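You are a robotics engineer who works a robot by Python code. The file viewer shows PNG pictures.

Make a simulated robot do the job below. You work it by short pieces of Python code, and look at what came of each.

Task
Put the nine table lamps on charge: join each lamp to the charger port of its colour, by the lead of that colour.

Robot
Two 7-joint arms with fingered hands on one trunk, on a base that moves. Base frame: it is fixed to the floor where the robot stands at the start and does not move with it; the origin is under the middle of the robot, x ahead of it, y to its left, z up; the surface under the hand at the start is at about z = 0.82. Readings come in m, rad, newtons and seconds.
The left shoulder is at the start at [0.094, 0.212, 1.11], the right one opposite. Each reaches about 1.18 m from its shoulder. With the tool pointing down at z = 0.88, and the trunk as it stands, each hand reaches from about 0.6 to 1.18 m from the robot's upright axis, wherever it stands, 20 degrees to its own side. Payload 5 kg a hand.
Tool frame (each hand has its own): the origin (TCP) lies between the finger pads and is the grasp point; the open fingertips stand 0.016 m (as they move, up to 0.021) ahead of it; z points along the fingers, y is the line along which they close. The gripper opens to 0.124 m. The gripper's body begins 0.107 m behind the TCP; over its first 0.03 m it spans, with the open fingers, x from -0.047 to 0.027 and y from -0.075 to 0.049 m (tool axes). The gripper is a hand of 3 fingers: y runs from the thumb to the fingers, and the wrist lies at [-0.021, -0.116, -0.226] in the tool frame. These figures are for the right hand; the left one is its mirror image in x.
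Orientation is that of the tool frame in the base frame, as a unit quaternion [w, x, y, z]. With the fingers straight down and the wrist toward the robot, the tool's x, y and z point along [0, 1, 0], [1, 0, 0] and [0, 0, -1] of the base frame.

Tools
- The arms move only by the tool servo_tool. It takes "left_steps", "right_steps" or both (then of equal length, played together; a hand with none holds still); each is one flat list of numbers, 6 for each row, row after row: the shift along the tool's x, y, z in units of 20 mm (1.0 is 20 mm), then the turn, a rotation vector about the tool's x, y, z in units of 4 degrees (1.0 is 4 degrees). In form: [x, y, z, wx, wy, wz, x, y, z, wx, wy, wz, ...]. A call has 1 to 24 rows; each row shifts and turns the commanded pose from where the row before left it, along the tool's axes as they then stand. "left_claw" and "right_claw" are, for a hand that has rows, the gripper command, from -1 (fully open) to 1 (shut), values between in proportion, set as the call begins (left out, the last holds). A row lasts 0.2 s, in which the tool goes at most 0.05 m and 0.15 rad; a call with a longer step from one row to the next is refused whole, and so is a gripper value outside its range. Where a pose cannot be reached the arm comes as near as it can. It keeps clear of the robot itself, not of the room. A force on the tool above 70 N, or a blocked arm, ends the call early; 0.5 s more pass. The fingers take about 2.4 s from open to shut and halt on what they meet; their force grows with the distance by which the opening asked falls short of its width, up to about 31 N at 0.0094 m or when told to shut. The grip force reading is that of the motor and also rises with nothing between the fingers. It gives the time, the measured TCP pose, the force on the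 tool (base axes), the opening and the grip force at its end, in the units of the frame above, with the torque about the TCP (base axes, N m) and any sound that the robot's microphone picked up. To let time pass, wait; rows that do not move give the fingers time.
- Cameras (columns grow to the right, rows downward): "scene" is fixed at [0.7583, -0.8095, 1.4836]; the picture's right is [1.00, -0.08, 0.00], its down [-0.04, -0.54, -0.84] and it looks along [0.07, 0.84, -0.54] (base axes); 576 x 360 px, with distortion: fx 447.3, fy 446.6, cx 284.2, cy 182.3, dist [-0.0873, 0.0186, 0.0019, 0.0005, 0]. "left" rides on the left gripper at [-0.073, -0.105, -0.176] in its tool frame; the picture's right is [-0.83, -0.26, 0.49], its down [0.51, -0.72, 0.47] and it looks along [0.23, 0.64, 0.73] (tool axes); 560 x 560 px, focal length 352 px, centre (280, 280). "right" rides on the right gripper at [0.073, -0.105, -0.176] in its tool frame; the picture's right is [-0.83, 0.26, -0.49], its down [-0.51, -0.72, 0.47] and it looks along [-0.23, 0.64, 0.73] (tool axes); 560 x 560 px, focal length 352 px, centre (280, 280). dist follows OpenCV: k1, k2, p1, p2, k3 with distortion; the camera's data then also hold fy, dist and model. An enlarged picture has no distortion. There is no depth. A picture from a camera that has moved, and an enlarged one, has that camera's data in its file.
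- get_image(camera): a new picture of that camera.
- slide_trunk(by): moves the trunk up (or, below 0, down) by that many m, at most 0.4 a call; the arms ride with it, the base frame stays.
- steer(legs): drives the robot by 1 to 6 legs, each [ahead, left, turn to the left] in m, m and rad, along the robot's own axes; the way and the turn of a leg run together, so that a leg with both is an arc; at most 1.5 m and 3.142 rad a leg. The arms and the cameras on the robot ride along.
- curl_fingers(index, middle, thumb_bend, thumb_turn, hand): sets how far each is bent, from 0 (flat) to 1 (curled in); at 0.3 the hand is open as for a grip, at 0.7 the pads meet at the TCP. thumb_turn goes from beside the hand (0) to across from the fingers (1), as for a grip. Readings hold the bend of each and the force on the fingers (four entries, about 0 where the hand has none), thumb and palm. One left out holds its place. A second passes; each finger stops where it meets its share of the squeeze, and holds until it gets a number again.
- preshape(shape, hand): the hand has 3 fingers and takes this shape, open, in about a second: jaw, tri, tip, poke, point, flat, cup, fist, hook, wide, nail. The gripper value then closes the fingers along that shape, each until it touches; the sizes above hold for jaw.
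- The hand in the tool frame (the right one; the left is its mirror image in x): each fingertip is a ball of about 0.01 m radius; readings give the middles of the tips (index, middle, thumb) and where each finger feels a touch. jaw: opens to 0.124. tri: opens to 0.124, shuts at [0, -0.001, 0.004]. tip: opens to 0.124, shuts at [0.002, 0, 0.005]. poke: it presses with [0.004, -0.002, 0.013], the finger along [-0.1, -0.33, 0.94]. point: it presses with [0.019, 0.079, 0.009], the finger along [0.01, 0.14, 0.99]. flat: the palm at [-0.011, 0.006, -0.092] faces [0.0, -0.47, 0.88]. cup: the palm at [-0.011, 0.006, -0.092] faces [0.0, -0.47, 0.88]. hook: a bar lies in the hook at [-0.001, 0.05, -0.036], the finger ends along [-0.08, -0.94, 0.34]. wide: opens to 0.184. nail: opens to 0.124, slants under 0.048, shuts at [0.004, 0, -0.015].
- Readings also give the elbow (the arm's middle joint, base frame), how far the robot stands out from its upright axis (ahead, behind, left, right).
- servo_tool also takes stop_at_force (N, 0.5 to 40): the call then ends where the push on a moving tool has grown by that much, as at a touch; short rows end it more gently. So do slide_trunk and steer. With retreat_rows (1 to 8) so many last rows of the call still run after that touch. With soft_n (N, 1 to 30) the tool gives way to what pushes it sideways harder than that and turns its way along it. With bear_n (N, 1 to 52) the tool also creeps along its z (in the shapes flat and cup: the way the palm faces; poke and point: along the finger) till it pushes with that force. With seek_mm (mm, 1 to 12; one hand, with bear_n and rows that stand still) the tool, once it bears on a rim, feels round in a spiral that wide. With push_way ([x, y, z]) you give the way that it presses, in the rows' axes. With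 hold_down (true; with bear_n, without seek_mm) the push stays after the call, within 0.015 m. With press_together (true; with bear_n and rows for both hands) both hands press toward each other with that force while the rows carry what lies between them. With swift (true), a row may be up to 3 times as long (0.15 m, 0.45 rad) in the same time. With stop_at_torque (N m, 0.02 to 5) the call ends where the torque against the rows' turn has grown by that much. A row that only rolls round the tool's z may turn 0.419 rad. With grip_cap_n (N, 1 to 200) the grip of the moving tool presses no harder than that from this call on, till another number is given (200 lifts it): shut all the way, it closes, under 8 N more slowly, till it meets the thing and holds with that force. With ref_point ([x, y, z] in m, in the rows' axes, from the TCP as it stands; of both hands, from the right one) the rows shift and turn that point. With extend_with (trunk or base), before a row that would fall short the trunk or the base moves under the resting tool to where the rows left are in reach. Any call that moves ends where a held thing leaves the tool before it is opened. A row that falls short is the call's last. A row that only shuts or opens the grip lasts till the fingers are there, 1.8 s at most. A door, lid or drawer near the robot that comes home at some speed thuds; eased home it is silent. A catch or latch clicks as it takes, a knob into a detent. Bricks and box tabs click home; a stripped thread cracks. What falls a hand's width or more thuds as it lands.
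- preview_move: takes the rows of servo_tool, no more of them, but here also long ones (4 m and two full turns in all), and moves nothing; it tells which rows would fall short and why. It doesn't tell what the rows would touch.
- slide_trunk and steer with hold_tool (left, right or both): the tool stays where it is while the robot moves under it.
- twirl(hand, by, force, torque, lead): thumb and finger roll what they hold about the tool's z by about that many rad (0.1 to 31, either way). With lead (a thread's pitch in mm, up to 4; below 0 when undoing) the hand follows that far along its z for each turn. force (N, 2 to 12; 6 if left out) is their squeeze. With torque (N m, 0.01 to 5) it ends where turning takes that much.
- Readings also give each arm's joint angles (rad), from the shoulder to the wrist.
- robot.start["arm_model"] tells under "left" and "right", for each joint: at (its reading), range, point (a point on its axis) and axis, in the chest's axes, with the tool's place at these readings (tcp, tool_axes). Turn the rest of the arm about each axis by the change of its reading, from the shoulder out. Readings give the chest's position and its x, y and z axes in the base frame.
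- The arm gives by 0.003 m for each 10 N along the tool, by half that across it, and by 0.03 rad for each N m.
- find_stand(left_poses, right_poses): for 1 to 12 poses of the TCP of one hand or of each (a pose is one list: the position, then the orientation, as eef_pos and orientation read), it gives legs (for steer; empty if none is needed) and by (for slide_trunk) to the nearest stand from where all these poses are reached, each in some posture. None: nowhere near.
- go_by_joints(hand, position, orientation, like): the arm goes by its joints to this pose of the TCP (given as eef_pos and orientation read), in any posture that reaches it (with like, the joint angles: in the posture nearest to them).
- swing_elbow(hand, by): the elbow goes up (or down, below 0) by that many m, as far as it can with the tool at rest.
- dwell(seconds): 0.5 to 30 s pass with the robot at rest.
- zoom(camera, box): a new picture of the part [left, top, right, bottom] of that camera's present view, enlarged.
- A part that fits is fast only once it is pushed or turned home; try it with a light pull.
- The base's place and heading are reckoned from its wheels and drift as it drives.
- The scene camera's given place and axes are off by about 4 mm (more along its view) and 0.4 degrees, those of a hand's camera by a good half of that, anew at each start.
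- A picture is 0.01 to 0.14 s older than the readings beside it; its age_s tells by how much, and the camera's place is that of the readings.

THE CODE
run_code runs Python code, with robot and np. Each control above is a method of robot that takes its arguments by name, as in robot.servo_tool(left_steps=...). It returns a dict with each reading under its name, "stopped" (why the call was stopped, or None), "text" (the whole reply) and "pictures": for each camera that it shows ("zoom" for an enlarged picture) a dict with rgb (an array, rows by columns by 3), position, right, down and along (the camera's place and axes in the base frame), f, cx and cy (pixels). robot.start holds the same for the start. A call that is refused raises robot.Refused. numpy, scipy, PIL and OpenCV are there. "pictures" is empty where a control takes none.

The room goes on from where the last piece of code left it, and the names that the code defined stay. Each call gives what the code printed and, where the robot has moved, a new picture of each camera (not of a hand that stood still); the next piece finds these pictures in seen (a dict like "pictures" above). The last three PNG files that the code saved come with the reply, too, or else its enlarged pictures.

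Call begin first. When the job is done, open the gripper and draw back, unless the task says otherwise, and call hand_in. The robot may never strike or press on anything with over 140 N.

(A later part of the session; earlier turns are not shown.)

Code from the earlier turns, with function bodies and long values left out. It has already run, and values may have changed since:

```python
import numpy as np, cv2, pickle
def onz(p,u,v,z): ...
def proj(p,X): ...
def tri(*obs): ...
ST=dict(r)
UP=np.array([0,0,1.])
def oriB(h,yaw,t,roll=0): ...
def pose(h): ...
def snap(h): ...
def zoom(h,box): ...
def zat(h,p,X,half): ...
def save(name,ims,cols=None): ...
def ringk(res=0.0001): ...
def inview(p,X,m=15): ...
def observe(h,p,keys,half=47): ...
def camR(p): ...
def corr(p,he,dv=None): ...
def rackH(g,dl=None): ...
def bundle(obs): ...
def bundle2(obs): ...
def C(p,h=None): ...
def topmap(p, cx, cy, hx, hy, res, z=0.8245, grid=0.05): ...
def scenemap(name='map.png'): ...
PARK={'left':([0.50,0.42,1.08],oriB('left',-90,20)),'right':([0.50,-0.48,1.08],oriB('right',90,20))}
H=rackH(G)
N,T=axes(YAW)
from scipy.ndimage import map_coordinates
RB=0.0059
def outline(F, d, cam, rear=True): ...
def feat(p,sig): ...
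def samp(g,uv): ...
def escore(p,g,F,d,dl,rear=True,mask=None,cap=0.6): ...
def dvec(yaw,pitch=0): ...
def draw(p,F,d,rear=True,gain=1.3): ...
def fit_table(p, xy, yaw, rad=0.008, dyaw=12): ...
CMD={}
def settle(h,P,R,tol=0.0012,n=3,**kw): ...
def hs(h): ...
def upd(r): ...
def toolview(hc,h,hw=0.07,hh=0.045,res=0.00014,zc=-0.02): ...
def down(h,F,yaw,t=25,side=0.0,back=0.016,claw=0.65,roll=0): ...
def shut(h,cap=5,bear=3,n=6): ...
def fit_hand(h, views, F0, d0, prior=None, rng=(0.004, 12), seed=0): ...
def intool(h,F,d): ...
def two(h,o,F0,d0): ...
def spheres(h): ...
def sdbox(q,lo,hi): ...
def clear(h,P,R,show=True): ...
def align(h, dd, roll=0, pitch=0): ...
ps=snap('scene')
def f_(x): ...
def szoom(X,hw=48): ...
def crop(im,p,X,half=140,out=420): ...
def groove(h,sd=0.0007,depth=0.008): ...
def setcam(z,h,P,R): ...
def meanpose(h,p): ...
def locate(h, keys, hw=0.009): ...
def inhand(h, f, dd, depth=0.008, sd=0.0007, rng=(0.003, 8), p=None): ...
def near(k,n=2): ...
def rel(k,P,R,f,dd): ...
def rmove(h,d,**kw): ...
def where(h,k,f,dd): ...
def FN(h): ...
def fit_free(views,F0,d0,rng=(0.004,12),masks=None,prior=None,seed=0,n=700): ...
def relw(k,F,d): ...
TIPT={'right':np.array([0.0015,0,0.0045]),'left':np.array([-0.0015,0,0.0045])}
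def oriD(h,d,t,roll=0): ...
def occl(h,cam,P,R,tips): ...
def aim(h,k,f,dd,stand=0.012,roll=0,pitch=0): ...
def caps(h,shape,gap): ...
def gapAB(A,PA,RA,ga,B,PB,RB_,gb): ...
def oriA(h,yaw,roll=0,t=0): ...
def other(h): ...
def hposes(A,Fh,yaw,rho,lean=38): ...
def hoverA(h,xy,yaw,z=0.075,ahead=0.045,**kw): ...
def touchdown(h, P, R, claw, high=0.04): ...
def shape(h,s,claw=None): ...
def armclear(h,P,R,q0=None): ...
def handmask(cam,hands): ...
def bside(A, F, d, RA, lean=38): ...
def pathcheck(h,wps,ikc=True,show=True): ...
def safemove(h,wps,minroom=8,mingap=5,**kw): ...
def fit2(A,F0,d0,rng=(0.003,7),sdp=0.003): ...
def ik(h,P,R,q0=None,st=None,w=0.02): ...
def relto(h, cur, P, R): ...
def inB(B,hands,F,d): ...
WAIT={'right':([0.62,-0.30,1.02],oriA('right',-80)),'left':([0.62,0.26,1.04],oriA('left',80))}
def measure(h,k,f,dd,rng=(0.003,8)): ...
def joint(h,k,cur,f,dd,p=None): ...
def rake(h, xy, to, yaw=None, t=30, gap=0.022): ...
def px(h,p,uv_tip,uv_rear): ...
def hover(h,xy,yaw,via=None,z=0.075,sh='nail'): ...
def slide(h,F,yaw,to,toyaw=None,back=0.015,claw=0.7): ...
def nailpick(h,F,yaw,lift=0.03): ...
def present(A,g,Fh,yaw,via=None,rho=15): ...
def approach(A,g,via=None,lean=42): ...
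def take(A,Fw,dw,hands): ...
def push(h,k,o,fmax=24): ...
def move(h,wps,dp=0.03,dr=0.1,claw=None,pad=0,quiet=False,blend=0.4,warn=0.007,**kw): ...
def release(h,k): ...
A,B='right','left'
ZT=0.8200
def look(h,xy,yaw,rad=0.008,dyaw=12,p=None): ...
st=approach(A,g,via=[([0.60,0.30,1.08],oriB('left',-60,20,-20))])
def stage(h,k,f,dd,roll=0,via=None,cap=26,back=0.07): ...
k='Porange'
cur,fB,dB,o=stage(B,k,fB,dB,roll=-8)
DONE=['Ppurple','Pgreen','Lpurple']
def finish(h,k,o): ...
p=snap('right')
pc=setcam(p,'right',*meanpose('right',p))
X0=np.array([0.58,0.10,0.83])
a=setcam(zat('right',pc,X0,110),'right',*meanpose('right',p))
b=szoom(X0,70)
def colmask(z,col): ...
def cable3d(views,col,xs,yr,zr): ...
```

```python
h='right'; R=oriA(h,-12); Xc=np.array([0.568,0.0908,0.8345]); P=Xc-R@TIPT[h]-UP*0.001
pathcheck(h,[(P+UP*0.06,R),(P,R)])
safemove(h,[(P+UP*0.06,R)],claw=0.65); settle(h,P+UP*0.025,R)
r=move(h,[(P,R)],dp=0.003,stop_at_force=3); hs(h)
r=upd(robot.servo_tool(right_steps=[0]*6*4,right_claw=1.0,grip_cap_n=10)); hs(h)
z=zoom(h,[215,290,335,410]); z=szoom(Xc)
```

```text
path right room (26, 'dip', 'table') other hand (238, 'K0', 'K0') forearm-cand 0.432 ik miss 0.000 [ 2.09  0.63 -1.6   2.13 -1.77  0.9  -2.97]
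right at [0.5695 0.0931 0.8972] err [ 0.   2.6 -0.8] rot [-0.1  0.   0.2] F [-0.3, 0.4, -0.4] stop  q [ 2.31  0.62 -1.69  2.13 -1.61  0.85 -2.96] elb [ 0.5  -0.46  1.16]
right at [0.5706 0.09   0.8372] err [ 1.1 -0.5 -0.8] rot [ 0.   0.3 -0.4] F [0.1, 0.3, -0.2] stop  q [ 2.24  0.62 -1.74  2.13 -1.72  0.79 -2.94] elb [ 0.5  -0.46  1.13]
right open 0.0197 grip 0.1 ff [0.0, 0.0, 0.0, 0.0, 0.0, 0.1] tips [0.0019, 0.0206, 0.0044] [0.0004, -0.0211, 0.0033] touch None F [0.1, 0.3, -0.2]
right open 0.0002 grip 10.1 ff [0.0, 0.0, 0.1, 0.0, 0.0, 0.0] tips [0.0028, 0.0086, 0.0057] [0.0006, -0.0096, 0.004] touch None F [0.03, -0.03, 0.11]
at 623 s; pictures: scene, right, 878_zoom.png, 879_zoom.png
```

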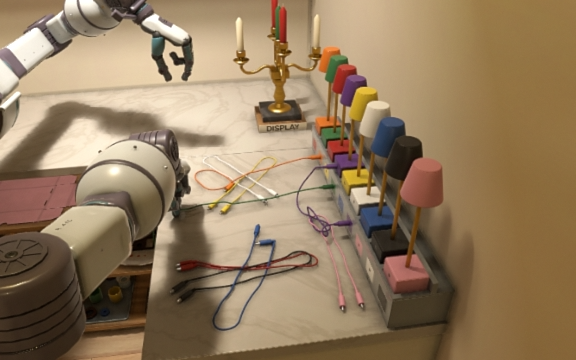

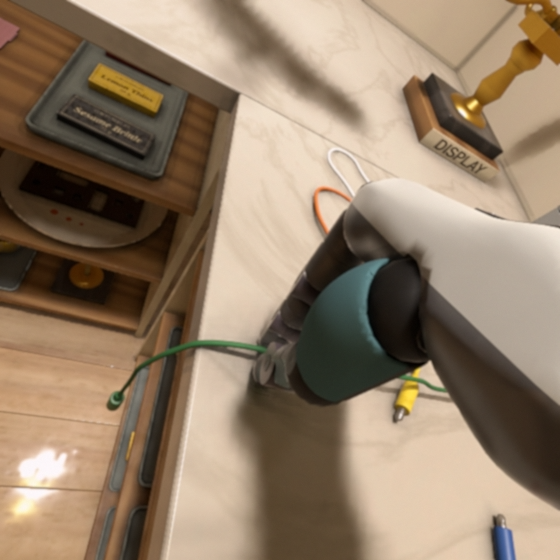

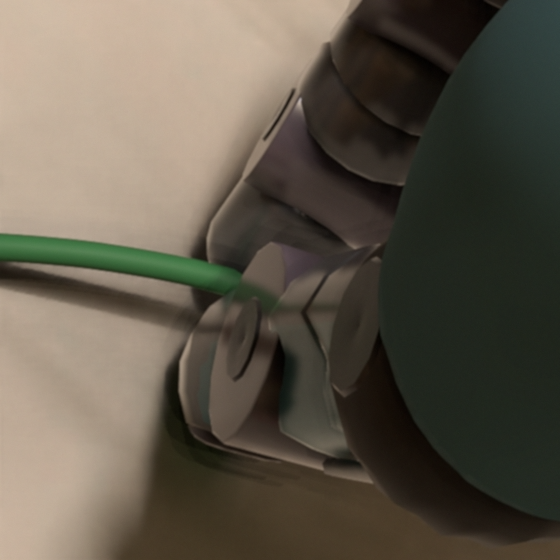

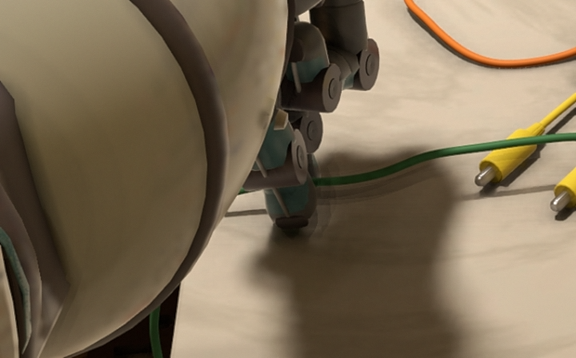

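```python
r=rmove(h,np.array([0.035,0,0.04]),dp=0.007,stop_at_force=3,pad=2); hs(h)
z=zoom(h,[215,290,335,410]); z=szoom(Xc+np.array([0.03,0,0.04]),70)
```

```text
right at [0.5958 0.09   0.8679] err [-9.1 -0.3 -9.8] rot [ 0.   0.2 -0.2] F [-0.9, 0.4, -1.1] stop  q [ 2.37  0.6  -1.82  2.07 -1.57  0.73 -3.02] elb [ 0.5  -0.45  1.18]
right open 0.0002 grip 10.6 ff [0.1, 0.1, 0.0, 0.0, 0.0, 0.0] tips [0.003, 0.0063, 0.0063] [-0.0002, -0.0079, 0.0037] touch None F [-0.9, 0.4, -1.1]
at 629 s; pictures: scene, right, 882_zoom.png, 883_zoom.png
```

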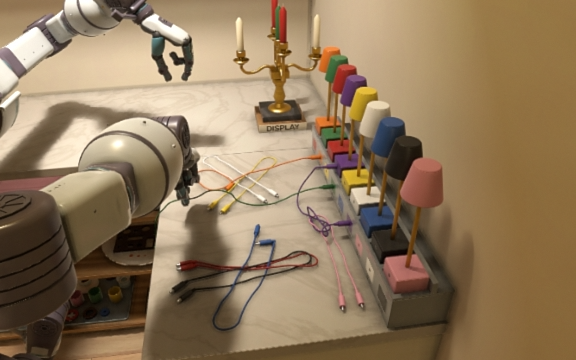

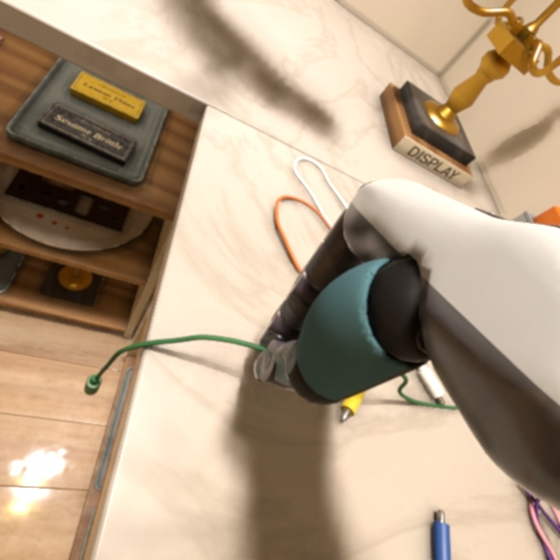

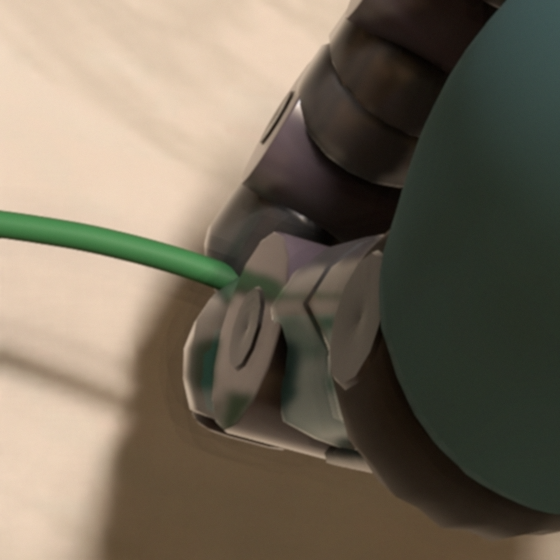

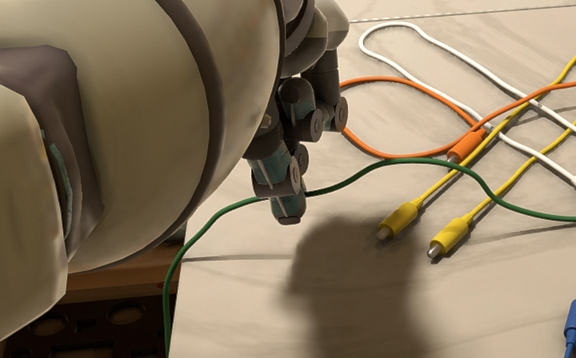

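```python
CMD.pop('right',None)
r=move(h,[([0.63,0.075,0.95],oriA(h,-35)),([0.70,0.03,1.05],oriA(h,-45))],dp=0.008,stop_at_force=3,pad=4); hs(h)
z=szoom(np.array([0.64,0.05,0.9]),90)
```

```text
right at [0.7021 0.0317 1.0506] err [2.1 1.7 0.6] rot [ 0.1 -0.   0.2] F [-0.12, -0.01, -0.2] stop  q [ 2.61  0.65 -1.73  1.93 -1.54  0.98 -2.58] elb [ 0.46 -0.47  1.27]
right open 0.0002 grip 10.0 ff [0.0, 0.0, 0.0, 0.0, 0.0, 0.0] tips [0.003, 0.0063, 0.0063] [-0.0002, -0.0079, 0.0037] touch None F [-0.12, -0.01, -0.2]
at 641 s; pictures: scene, right, 887_zoom.png
```

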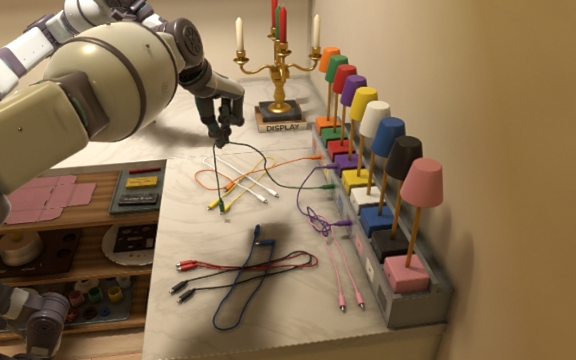

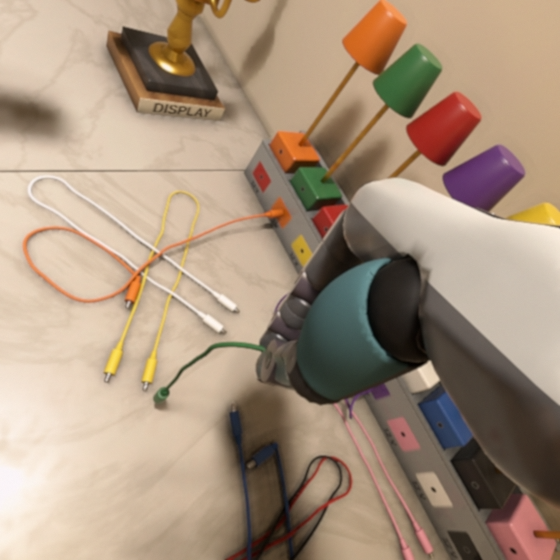

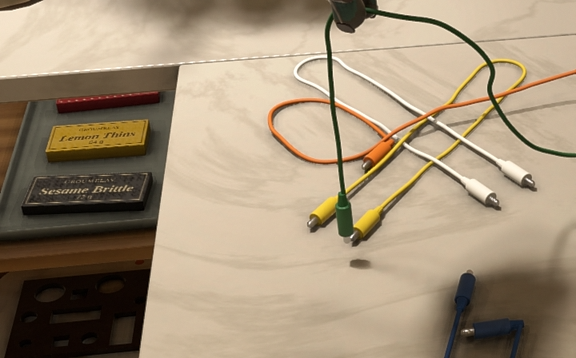

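```python
print(tri((z,345,240),(C(seen['right']|{'tcp':pose(h)},'right'),160,404)))
r=move(h,[([0.685,-0.03,1.05],None)],dp=0.006,quiet=True,pad=3)
r=move(h,[([0.685,-0.03,1.02],None),([0.70,0.03,0.985],None),([0.74,0.07,0.93],None),([0.76,0.075,0.87],None)],dp=0.007,quiet=True,pad=2)
upd(robot.servo_tool(right_steps=[0]*6*3,right_claw=0.55))
rmove(h,UP*0.08,dp=0.015,quiet=True)
safemove(h,[([0.66,-0.08,0.95],oriA(h,-100))],quiet=True,pad=2)
p=snap(h); save('a.png',topmap(C(p,h),0.72,0.08,0.2,0.22,0.0007))
```

```text
(array([0.679 , 0.0521, 0.8426]), array([0.0045, 0.0045]))
at 662 s; pictures: scene, right, a.png
```

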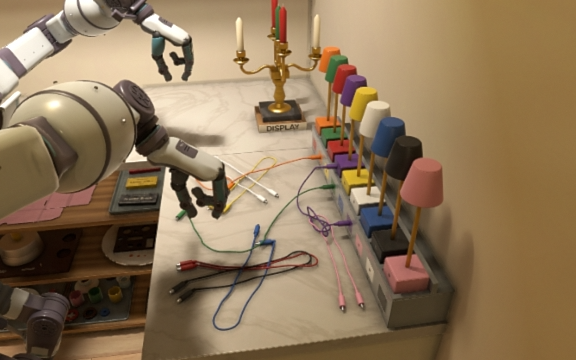

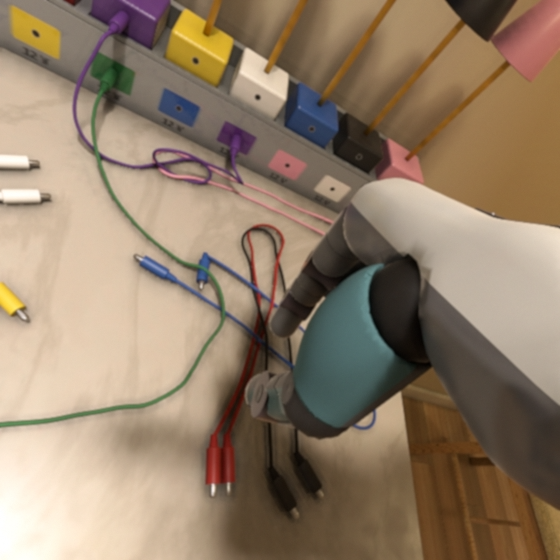

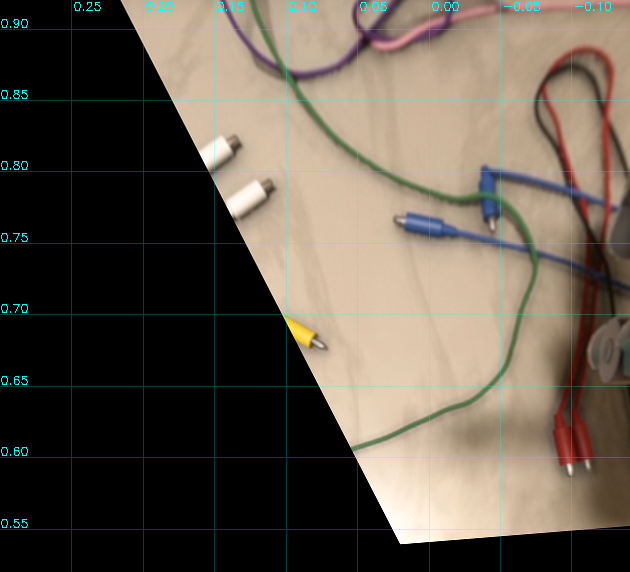

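```python
def spx(uv_tip,uv_rear,z=None):
    q=z or C(ps,'scene'); a=onz(q,*uv_tip,ZT+RB); b=onz(q,*uv_rear,ZT+RB); d=a-b
    return ((a+b)/2)[:2],np.degrees(np.arctan2(d[1],d[0]))
xy,yaw=spx((176,220),(186,210)); print(xy,yaw)
hover(h,xy,yaw)
F,yaw,s,im=look(h,xy,yaw,rad=0.014,dyaw=24); save('a.png',im)
```

```text
[0.5803 0.0774] -117.84580976847926
q [2.512, 0.332, -1.857, 2.26, -1.874, 1.71, -0.757]
plug front [0.5727 0.0671 0.8259] yaw -117.4 score 0.72
at 668 s; pictures: scene, right, a.png
```

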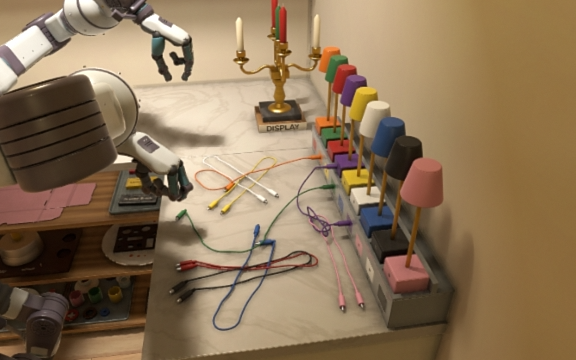

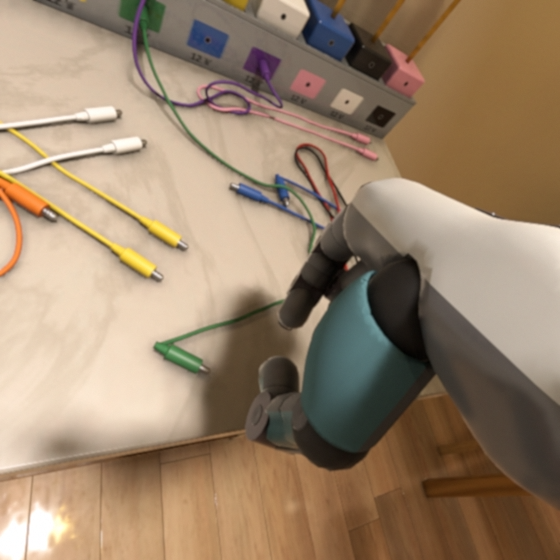

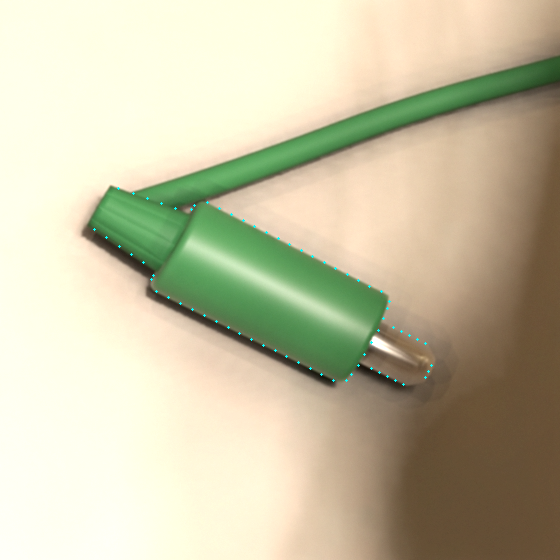

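```python
A,B='right','left'
g=nailpick(A,F,yaw)
present(A,g,[0.73,0.0,0.935],-55)
VIA={'left':[([0.60,0.30,1.08],oriB('left',-60,20,-20))],'right':None}
st=approach(A,g,via=VIA[B]); inB(B,st[2],st[0],st[1])
```

```text
down: off plan [-0.7 -0.3 -1.2] touch [[0.0104, 0.0146, -0.0053], None, None]
None [0.5728 0.068  0.8138]
right open 0.0049 grip 4.9 ff [4.9, 0.0, 0.0, 0.0, 5.3, 0.0] tips [0.0055, 0.0106, -0.015] [0.0027, -0.0164, -0.0155] touch [[0.0059, 0.0025, -0.0128], None, [0.0022, -0.0081, -0.0128]] F [-0.13, 0.07, 2.61]
right open 0.0041 grip 11.8 ff [9.9, 0.0, 0.0, 0.0, 9.2, 0.1] tips [0.0065, 0.0097, -0.0142] [0.0022, -0.0149, -0.017] touch [[0.0045, 0.0039, -0.0113], None, [0.0034, -0.0072, -0.0126]] F [0.4, 0.3, 0.5]
right open 0.0044 grip 11.5 ff [10.1, 0.0, 0.1, 0.0, 9.3, 0.0] tips [0.0065, 0.0097, -0.0142] [0.0019, -0.014, -0.0171] touch [[0.0041, 0.0044, -0.0106], None, [0.0025, -0.0068, -0.0127]] F [0.9, -0.1, -0.1]
two-view fit 1.56 shift in A axes [ 0.2 -0.8 -2.1] dir [-0.996  0.086 -0.032]
two-view fit 1.40 shift in A axes [ 0.4 -0.4 -0.7] dir [-0.995  0.092 -0.034]
for B: back 19.4 across -1.2 outward -0.2
at 690 s; pictures: scene, right, left, a.png
```

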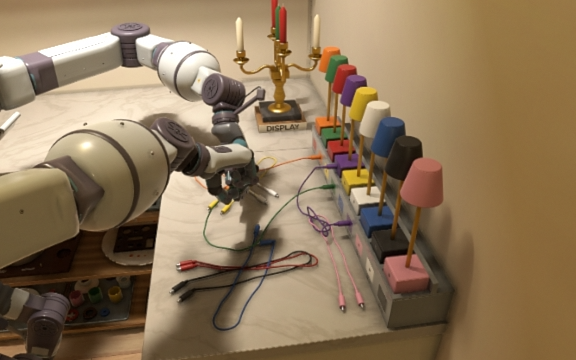

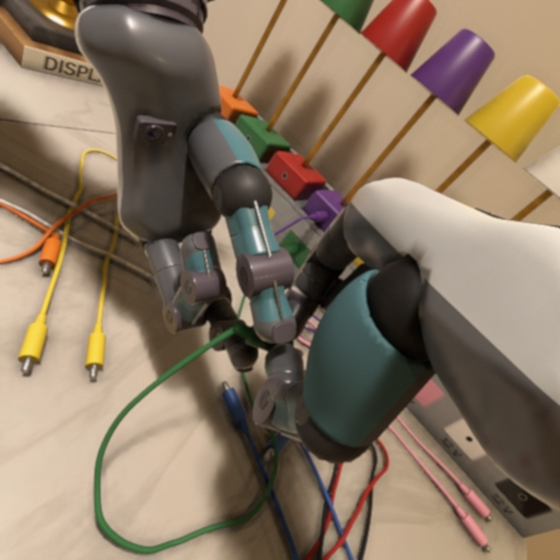

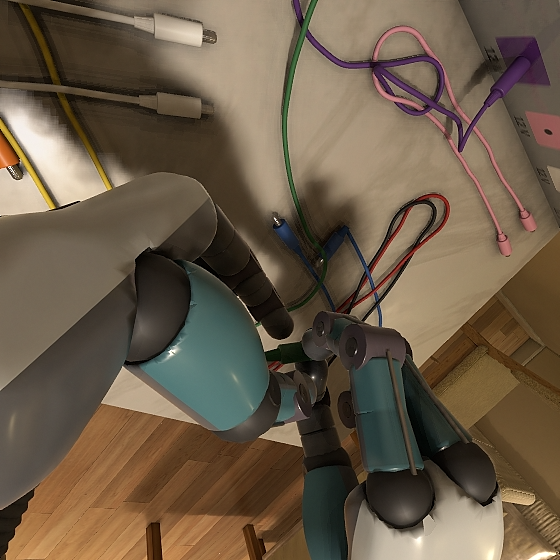

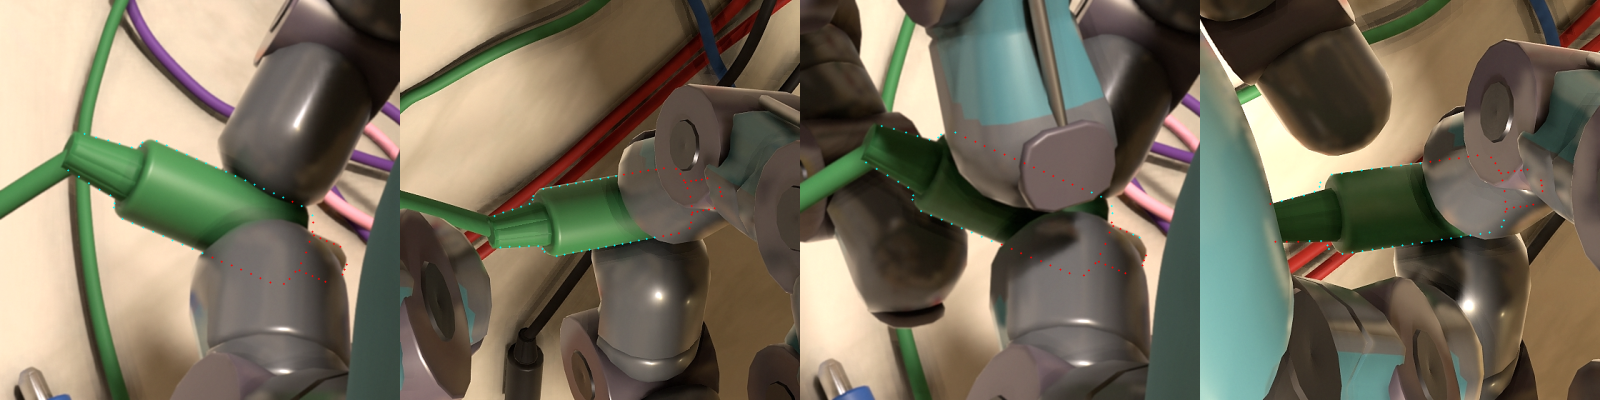

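```python
_joint=joint
def joint(h,k,cur,f,dd,p=None):
    global JS
    P,R=cur; F0=P+R@f; d0=R@dd
    pc=setcam(p or snap(h),h,P,R); a=setcam(zat(h,pc,F0-d0*0.008,50),h,P,R); b=szoom(F0)
    hands={h:cur,other(h):pose(other(h))}; ms=[]
    O=outline(F0,d0,a['position'])[0]; w=occl(h,a['position'],P,R,ST[h+'_fingertips'])(O)*(((O-F0)@d0)>-0.0255); ms.append(lambda X,w=w:w)
    O=outline(F0,d0,b['position'])[0]; w2=handmask(b['position'],hands)(O)*(((O-F0)@d0)>-0.009); ms.append(lambda X,w=w2:w)
    v=F0-a['position']; v/=np.linalg.norm(v); F1=F0+v*0.0015
    pr=lambda F,d:0.01*(np.sum((F-F1)**2)/0.0017**2+np.sum((d-d0)**2)/0.04**2)
    F,d,s,_=fit_free([a,b],F1,d0,rng=(0.002,3),masks=ms,prior=pr,n=400); ims=[]
    for v,m in zip([a,b],ms):
        im=np.clip(v['rgb']*1.3,0,255).astype(np.uint8).copy(); O=outline(F,d,v['position'])[0]
        if v is b: im=crop(im,b,F,80,560); uv=(proj(b,O)-proj(b,F))*3.5+280
        else: uv=proj(v,O)
        for (u,w),kk in zip(uv,m(O)): cv2.circle(im,(int(u),int(w)),1,(0,255,255) if kk else (255,0,0),-1)
        ims.append(im)
    print('joint fit %.2f, scene points %d'%(s,w2.sum()),end=' '); f2,d2=R.T@(F-P),R.T@d
    print('moved in tool',((f2-f)*1000).round(1),end=' '); JS=(s,w2.sum(),np.linalg.norm(f2-f))
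    return f2,d2,rel(k,P,R,f2,d2),ims
def plug_in(A,st,k,roll,auto=True,via=None):
    global cur,fB,dB,o
    B=other(A); fB,dB=take(A,*st)
    safemove(A,[WAIT[A]],quiet=True)
    cur,fB,dB,o=stage(B,k,fB,dB,roll=roll,via=via)
    import shutil; shutil.copy('a.png','b.png')
    if auto and JS[0]>1.1 and JS[1]>18 and JS[2]<0.004 and np.hypot(o[1],o[2])<0.003: finish(B,k,o); return True
    print('waiting for a look'); return False
k='Lgreen'
if plug_in(A,st,k,-15):
    safemove(B,[([0.74,0.26,1.02],oriB('left',-40,25)),PARK['left']],quiet=True); scenemap()
```

```text
for B: back 19.4 across -1.2 outward -0.2
left open 0.0067 grip 5.1 ff [5.8, 0.0, 0.1, 0.0, 5.5, 0.0] tips [-0.0025, 0.0136, 0.0055] [-0.0003, -0.0125, 0.0039] touch [[-0.0025, 0.0075, 0.0038], None, [-0.001, -0.0038, 0.0027]] F [0.07, 0.04, 0.07]
left open 0.0083 grip 13.6 ff [13.2, 0.1, 0.0, 0.0, 13.1, 0.0] tips [-0.0025, 0.0136, 0.0055] [-0.001, -0.012, 0.0033] touch [[-0.004, 0.0074, 0.0043], None, [-0.0019, -0.0036, 0.0032]] F [0.2, 0.3, -0.2]
fit 0.73 in tool: front [-0.0184 -0.0013  0.0166] dir [-0.791  -0.1231  0.5993] lean 37.2 side -7.1 back 20.7 off [-0.2  0.4 -0.2]
clear [(20, 'thk', 'base'), (23, 'dip', 'base'), (27, 'dip', 'rack'), (29, 'cam', 'shade')] [(88, 'mpip', 'table')]
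left open 0.0073 grip 26.0 ff [23.1, 0.0, 0.0, 0.0, 22.7, 0.0] tips [-0.0046, 0.0128, 0.0051] [-0.001, -0.0113, 0.0032] touch [[-0.0038, 0.0074, 0.0038], None, [-0.0037, -0.0038, 0.0027]] F [0.08, 0.06, 0.14]
sockets ['Pred', 'Lorange', 'Lgreen', 'Pyellow'] shift [0.1 1.6 0.1] res 0.2
fit 0.76 in tool: front [-0.0191 -0.0027  0.016 ] dir [-0.7896 -0.1951  0.5818] lean 36.4 side -11.3 back 20.5 off [-0.2  0.5 -0. ]
pin tip (in,left,up) mm [-14.7  -0.9   1.1] yaw -3.7 pitch 1.8
joint fit 1.32, scene points 32 moved in tool [0.3 0.4 0.7] pin tip (in,left,up) mm [-14.5  -0.7   0.1] yaw -3.9 pitch 0.8
sockets ['Pred', 'Lorange', 'Lgreen', 'Pyellow', 'Lred'] shift [ 0.2  1.3 -0.1] res 0.4
fit 0.74 in tool: front [-0.0194 -0.0025  0.016 ] dir [-0.7928 -0.1872  0.5801] lean 36.2 side -10.8 back 20.6 off [-0.3  0.7 -0.1]
pin tip (in,left,up) mm [-9.5  0.9  1.2] yaw 0.5 pitch 1.1
joint fit 1.29, scene points 32 moved in tool [0.3 0.3 0.5] pin tip (in,left,up) mm [-9.5  1.   0.5] yaw 0.4 pitch 0.1
q [2.532, 0.621, -2.072, 1.58, -1.913, 1.51, -0.079]
!! heard snap
['0.4:1.1(-1.6,0.1)', '2.9:2.7(-1.6,0.3)', '3.5:3.1(-0.8,-0.2)', '5.7:5.9(-0.4,-0.2)', '6.2:7.2(-0.6,-0.8)', '9.2:6.7(-1.1,-0.7)', '11.1:9.3(-0.1,-1.2)', '11.6:12.7(-0.5,-1.1)'] ['snap']
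left open 0.0076 grip 25.9 ff [25.3, 0.1, 0.0, 0.0, 24.9, 0.0] tips [-0.005, 0.0138, 0.0054] [-0.0008, -0.0103, 0.0031] touch [[-0.0038, 0.0078, 0.0049], None, [-0.0035, -0.0041, 0.0032]] F [-12.68, -1.23, -1.08]
snap True
after easing [-1.5 -1.4 -0.2]
at 732 s; pictures: scene, right, left, b.png, a.png, map.png
```

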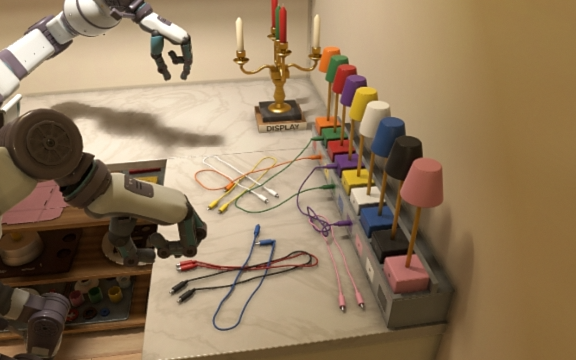

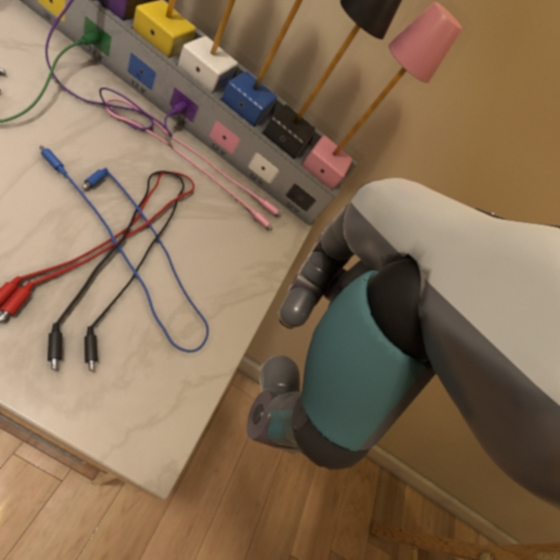

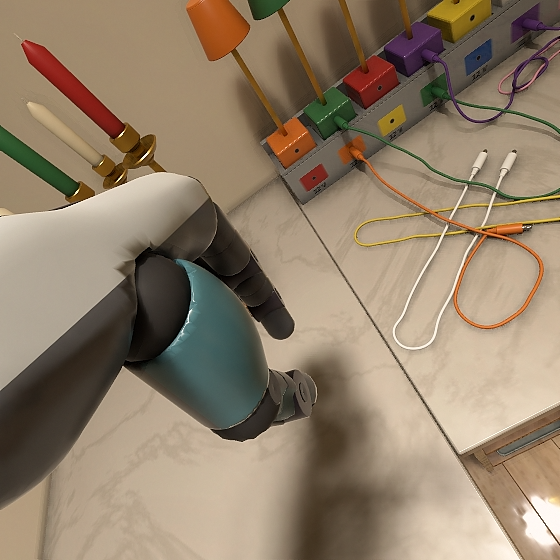

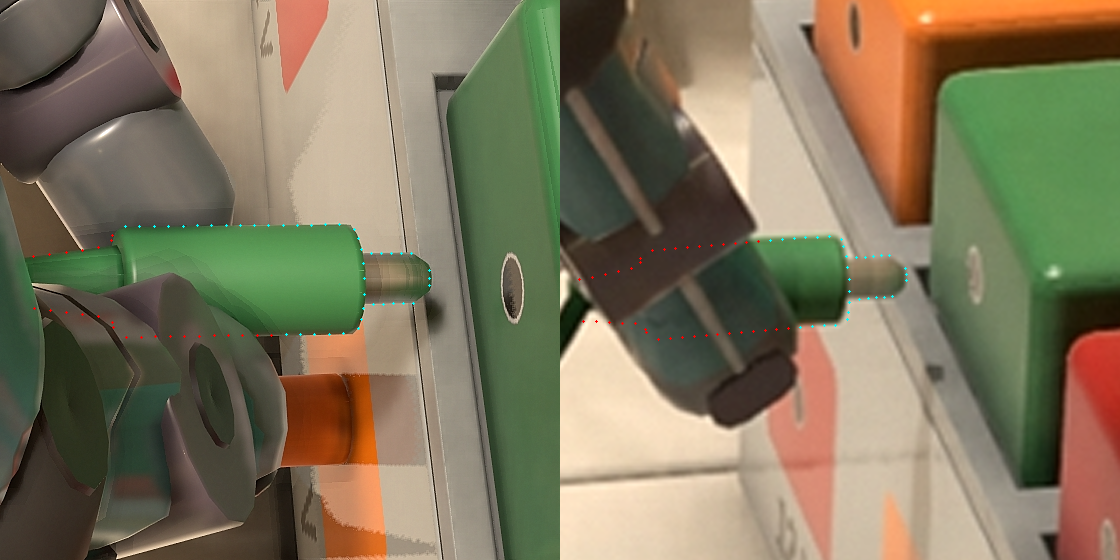

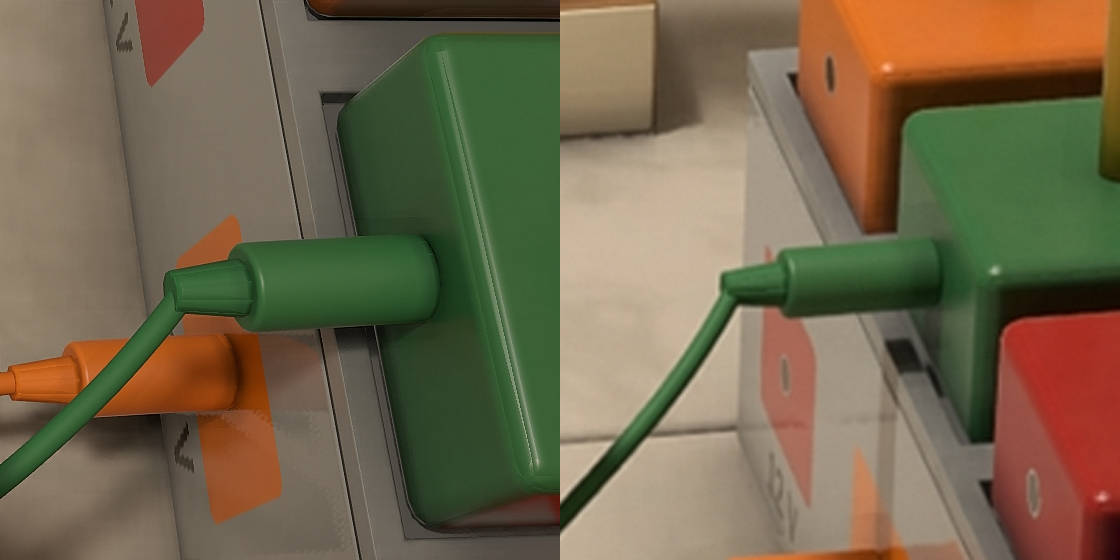

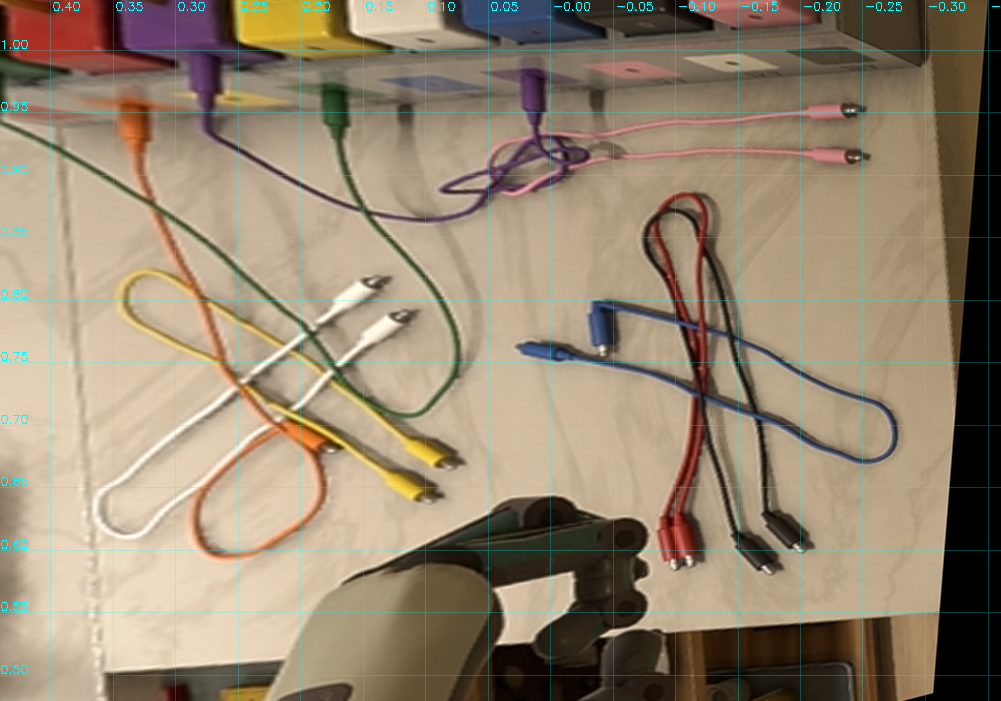

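```python
A,B='left','right'
hover(A,(0.764,0.003),80,via=[([0.66,0.22,1.02],oriA(A,85))])
p=snap(A); F,yaw,s,im=look(A,(0.764,0.003),80,rad=0.012,p=p)
z=zat(A,p,H['Pblue']-N*0.05-UP*0.02,90); save('a.png',[im,z['rgb']])
```

```text
q [2.29, 0.686, -1.684, 1.936, -2.108, 1.227, -1.941]
plug front [0.7654 0.0171 0.8259] yaw 78.2 score 0.84
at 739 s; pictures: scene, left, a.png
```

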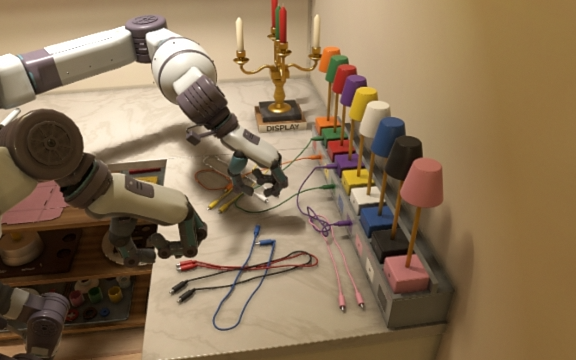

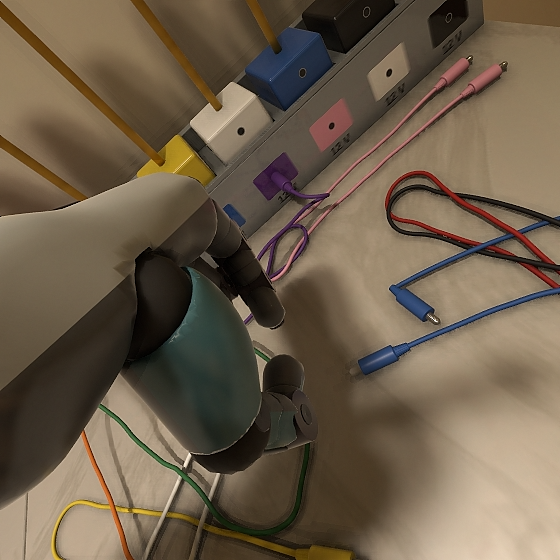

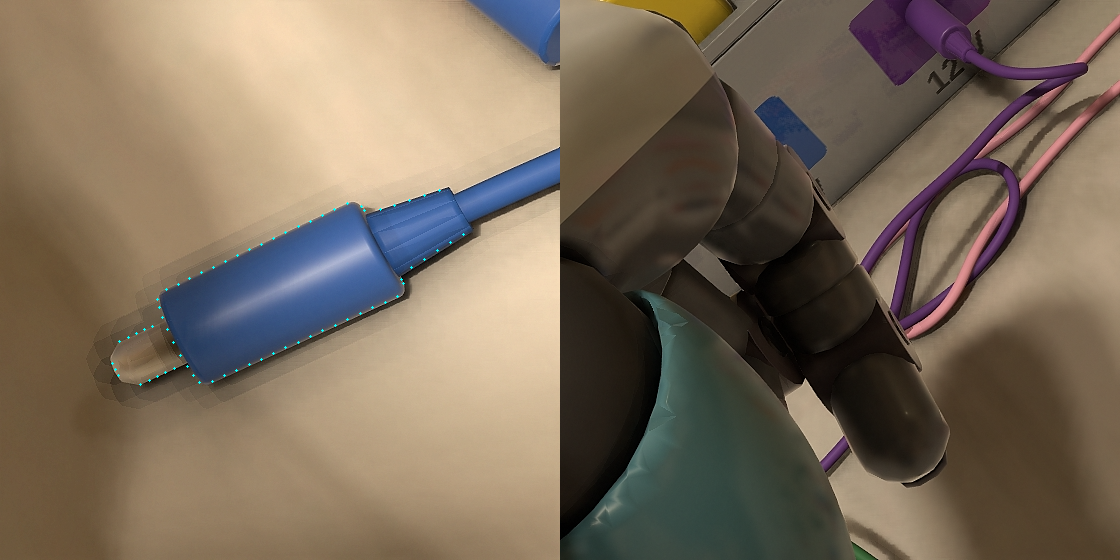

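```python
g=nailpick(A,F,yaw)
present(A,g,[0.75,0.06,0.925],60)
st=approach(A,g,via=VIA[B]); inB(B,st[2],st[0],st[1])
```

```text
down: off plan [ 0.8  0.1 -0.6] touch [[-0.0105, 0.0149, -0.0039], None, None]
None [0.7639 0.0173 0.8153]
left open 0.0063 grip 4.9 ff [5.5, 0.0, 0.0, 0.1, 4.4, 0.0] tips [-0.0058, 0.011, -0.0158] [-0.0025, -0.0148, -0.0173] touch [[-0.007, 0.0059, -0.0109], None, [-0.0031, -0.0064, -0.0138]] F [0.27, 0.24, 1.86]
left open 0.0045 grip 12.4 ff [9.7, 0.0, 0.0, 0.0, 9.5, 0.0] tips [-0.0058, 0.011, -0.0158] [-0.0032, -0.0143, -0.0167] touch [[-0.005, 0.0039, -0.0117], None, [-0.0026, -0.0076, -0.0132]] F [-0.1, -0.3, -0.7]
left open 0.0045 grip 12.5 ff [10.0, 0.0, 0.1, 0.1, 9.5, 0.1] tips [-0.0058, 0.011, -0.0158] [-0.0032, -0.0143, -0.0167] touch [[-0.0054, 0.0035, -0.0122], None, [-0.0029, -0.0075, -0.0135]] F [-0.1, 0.2, -0.4]
two-view fit 1.73 shift in A axes [-1.3 -1.5  0. ] dir [ 0.997  0.071 -0.008]
two-view fit 1.53 shift in A axes [-0.1 -0.6 -0.7] dir [ 0.998  0.061 -0.02 ]
for B: back 21.5 across -1.2 outward -1.1
at 760 s; pictures: scene, right, left, a.png
```

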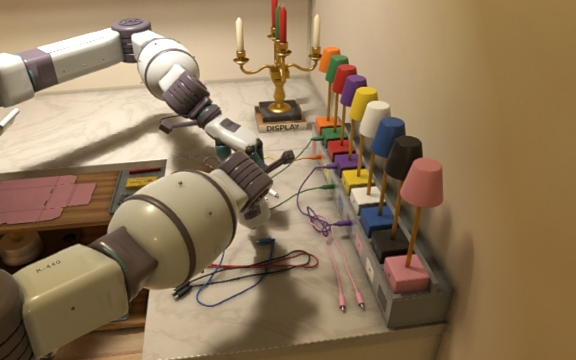

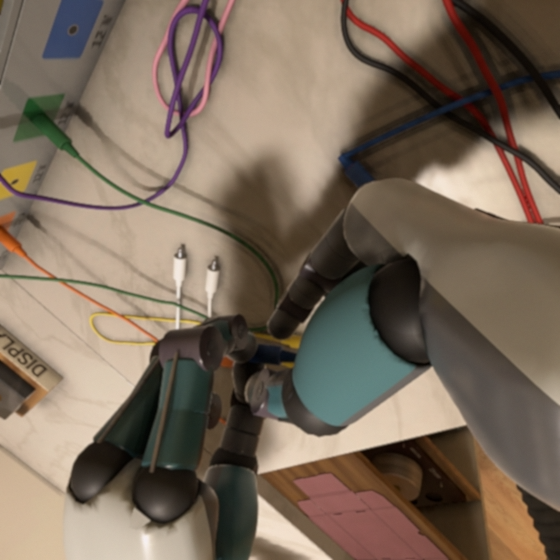

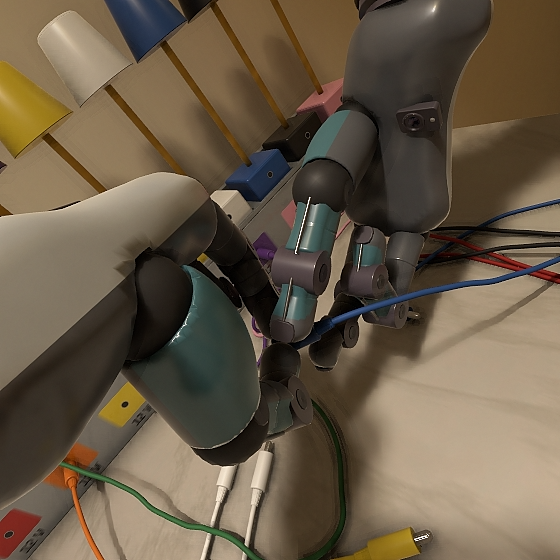

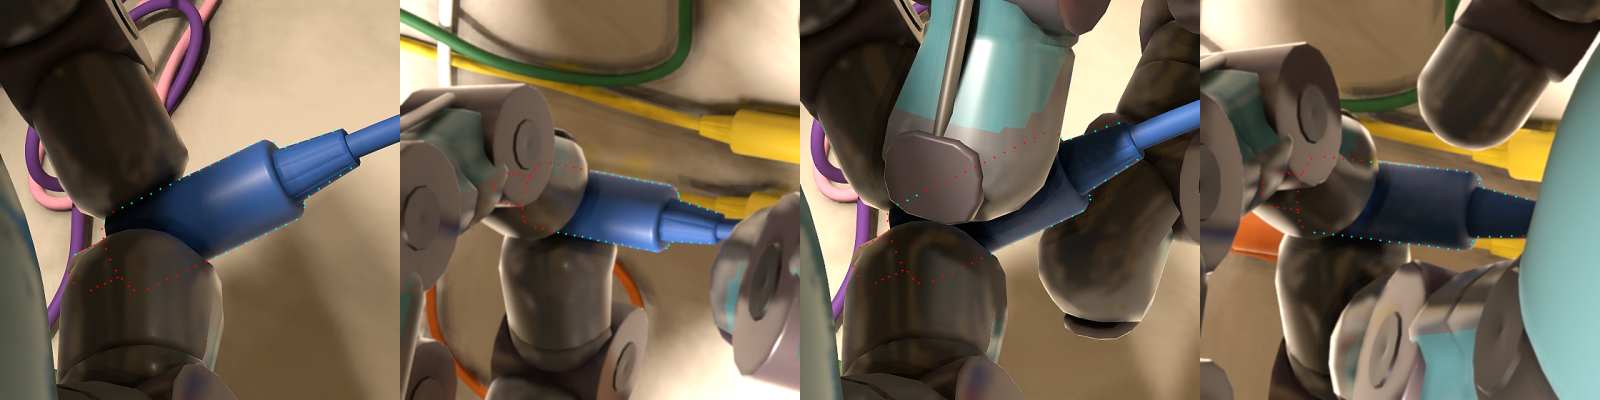

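```python
WAIT['left']=([0.60,0.32,1.05],oriA('left',85))
k='Pblue'
if plug_in(A,st,k,8):
    safemove(B,[([0.74,-0.08,1.0],oriB('right',50,25)),WAIT['right']],quiet=True); scenemap()
```

```text
for B: back 21.5 across -1.2 outward -1.1
right open 0.0073 grip 5.7 ff [5.9, 0.0, 0.0, 0.0, 5.4, 0.0] tips [0.0029, 0.0112, 0.0062] [-0.0001, -0.0148, 0.003] touch [[0.0034, 0.0045, 0.0049], None, [-0.0004, -0.0068, 0.0032]] F [0.14, 0.22, -0.05]
right open 0.0055 grip 13.9 ff [12.9, 0.1, 0.0, 0.0, 12.8, 0.1] tips [0.0029, 0.0112, 0.0062] [0.0008, -0.0148, 0.0026] touch [[0.0033, 0.0057, 0.0056], None, [0.0004, -0.0071, 0.0038]] F [-0.3, 0.0, 0.6]
fit 0.84 in tool: front [ 0.0169 -0.0027  0.0152] dir [ 0.7865 -0.1047  0.6086] lean 37.7 side -6.0 back 18.5 off [ 0.5  1.  -0.5]
clear [(17, 'thk', 'rack'), (21, 'dip', 'rack'), (23, 'thk', 'base'), (27, 'dip', 'base')] [(33, 'mpip', 'table')]
right open 0.0035 grip 25.8 ff [24.6, 0.1, 0.1, 0.0, 24.6, 0.0] tips [0.0034, 0.0103, 0.0049] [-0.0042, -0.0139, 0.003] touch [[0.001, 0.0045, 0.0047], None, [-0.0018, -0.0069, 0.0034]] F [-0.2, -0.12, 0.15]
sockets ['Pblue', 'Lyellow', 'Lwhite', 'Ppink', 'Lblue'] shift [ 0.  -0.1 -0.9] res 0.6
fit 0.79 in tool: front [ 0.0126 -0.0079  0.0153] dir [ 0.6944 -0.3596  0.6233] lean 41.9 side -21.1 back 18.3 off [ 0.3  0.5 -0. ]
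pin tip (in,left,up) mm [-17.1   7.5  -3.9] yaw 15.4 pitch -1.8
joint fit 1.39, scene points 31 moved in tool [-0.6  1.1  2.1] pin tip (in,left,up) mm [-16.5   6.5  -6.3] yaw 14.7 pitch -3.4
sockets ['Pblue', 'Lyellow', 'Lwhite', 'Lblue'] shift [ 0.  -0.4 -0.4] res 0.4
fit 0.77 in tool: front [ 0.0125 -0.0078  0.0154] dir [ 0.6934 -0.3553  0.6268] lean 42.1 side -20.8 back 18.3 off [0.2 0.5 0.1]
pin tip (in,left,up) mm [-10.6   1.8   1.3] yaw 0.4 pitch 1.1
joint fit 1.39, scene points 32 moved in tool [-0.5  0.9  1.8] pin tip (in,left,up) mm [-10.1   0.8  -0.8] yaw -0.4 pitch -0.3
q [2.339, -0.033, -2.061, 1.141, -1.864, 1.695, 0.162]
!! heard snap
['1.3:1.5(-0.0,-0.1)', '2.1:2.4(-0.4,0.4)', '4.5:3.8(-0.0,-0.2)', '5.4:5.6(-1.1,-0.1)', '6.3:7.6(-0.4,-0.2)', '8.8:6.9(-0.7,0.2)', '10.7:7.8(-1.3,-0.8)', '10.0:11.0(-0.5,-0.5)', '10.4:13.5(-0.4,-0.8)'] ['snap']
right open 0.003 grip 26.2 ff [24.0, 0.0, 0.0, 0.0, 24.5, 0.0] tips [0.0027, 0.0109, 0.0067] [-0.0066, -0.0123, 0.0022] touch [[0.0002, 0.0048, 0.0042], None, [-0.0036, -0.0054, 0.0033]] F [-13.48, -1.22, -0.81]
snap True
after easing [-1.3 -0.3 -0.4]
at 804 s; pictures: scene, right, left, b.png, a.png, map.png
```

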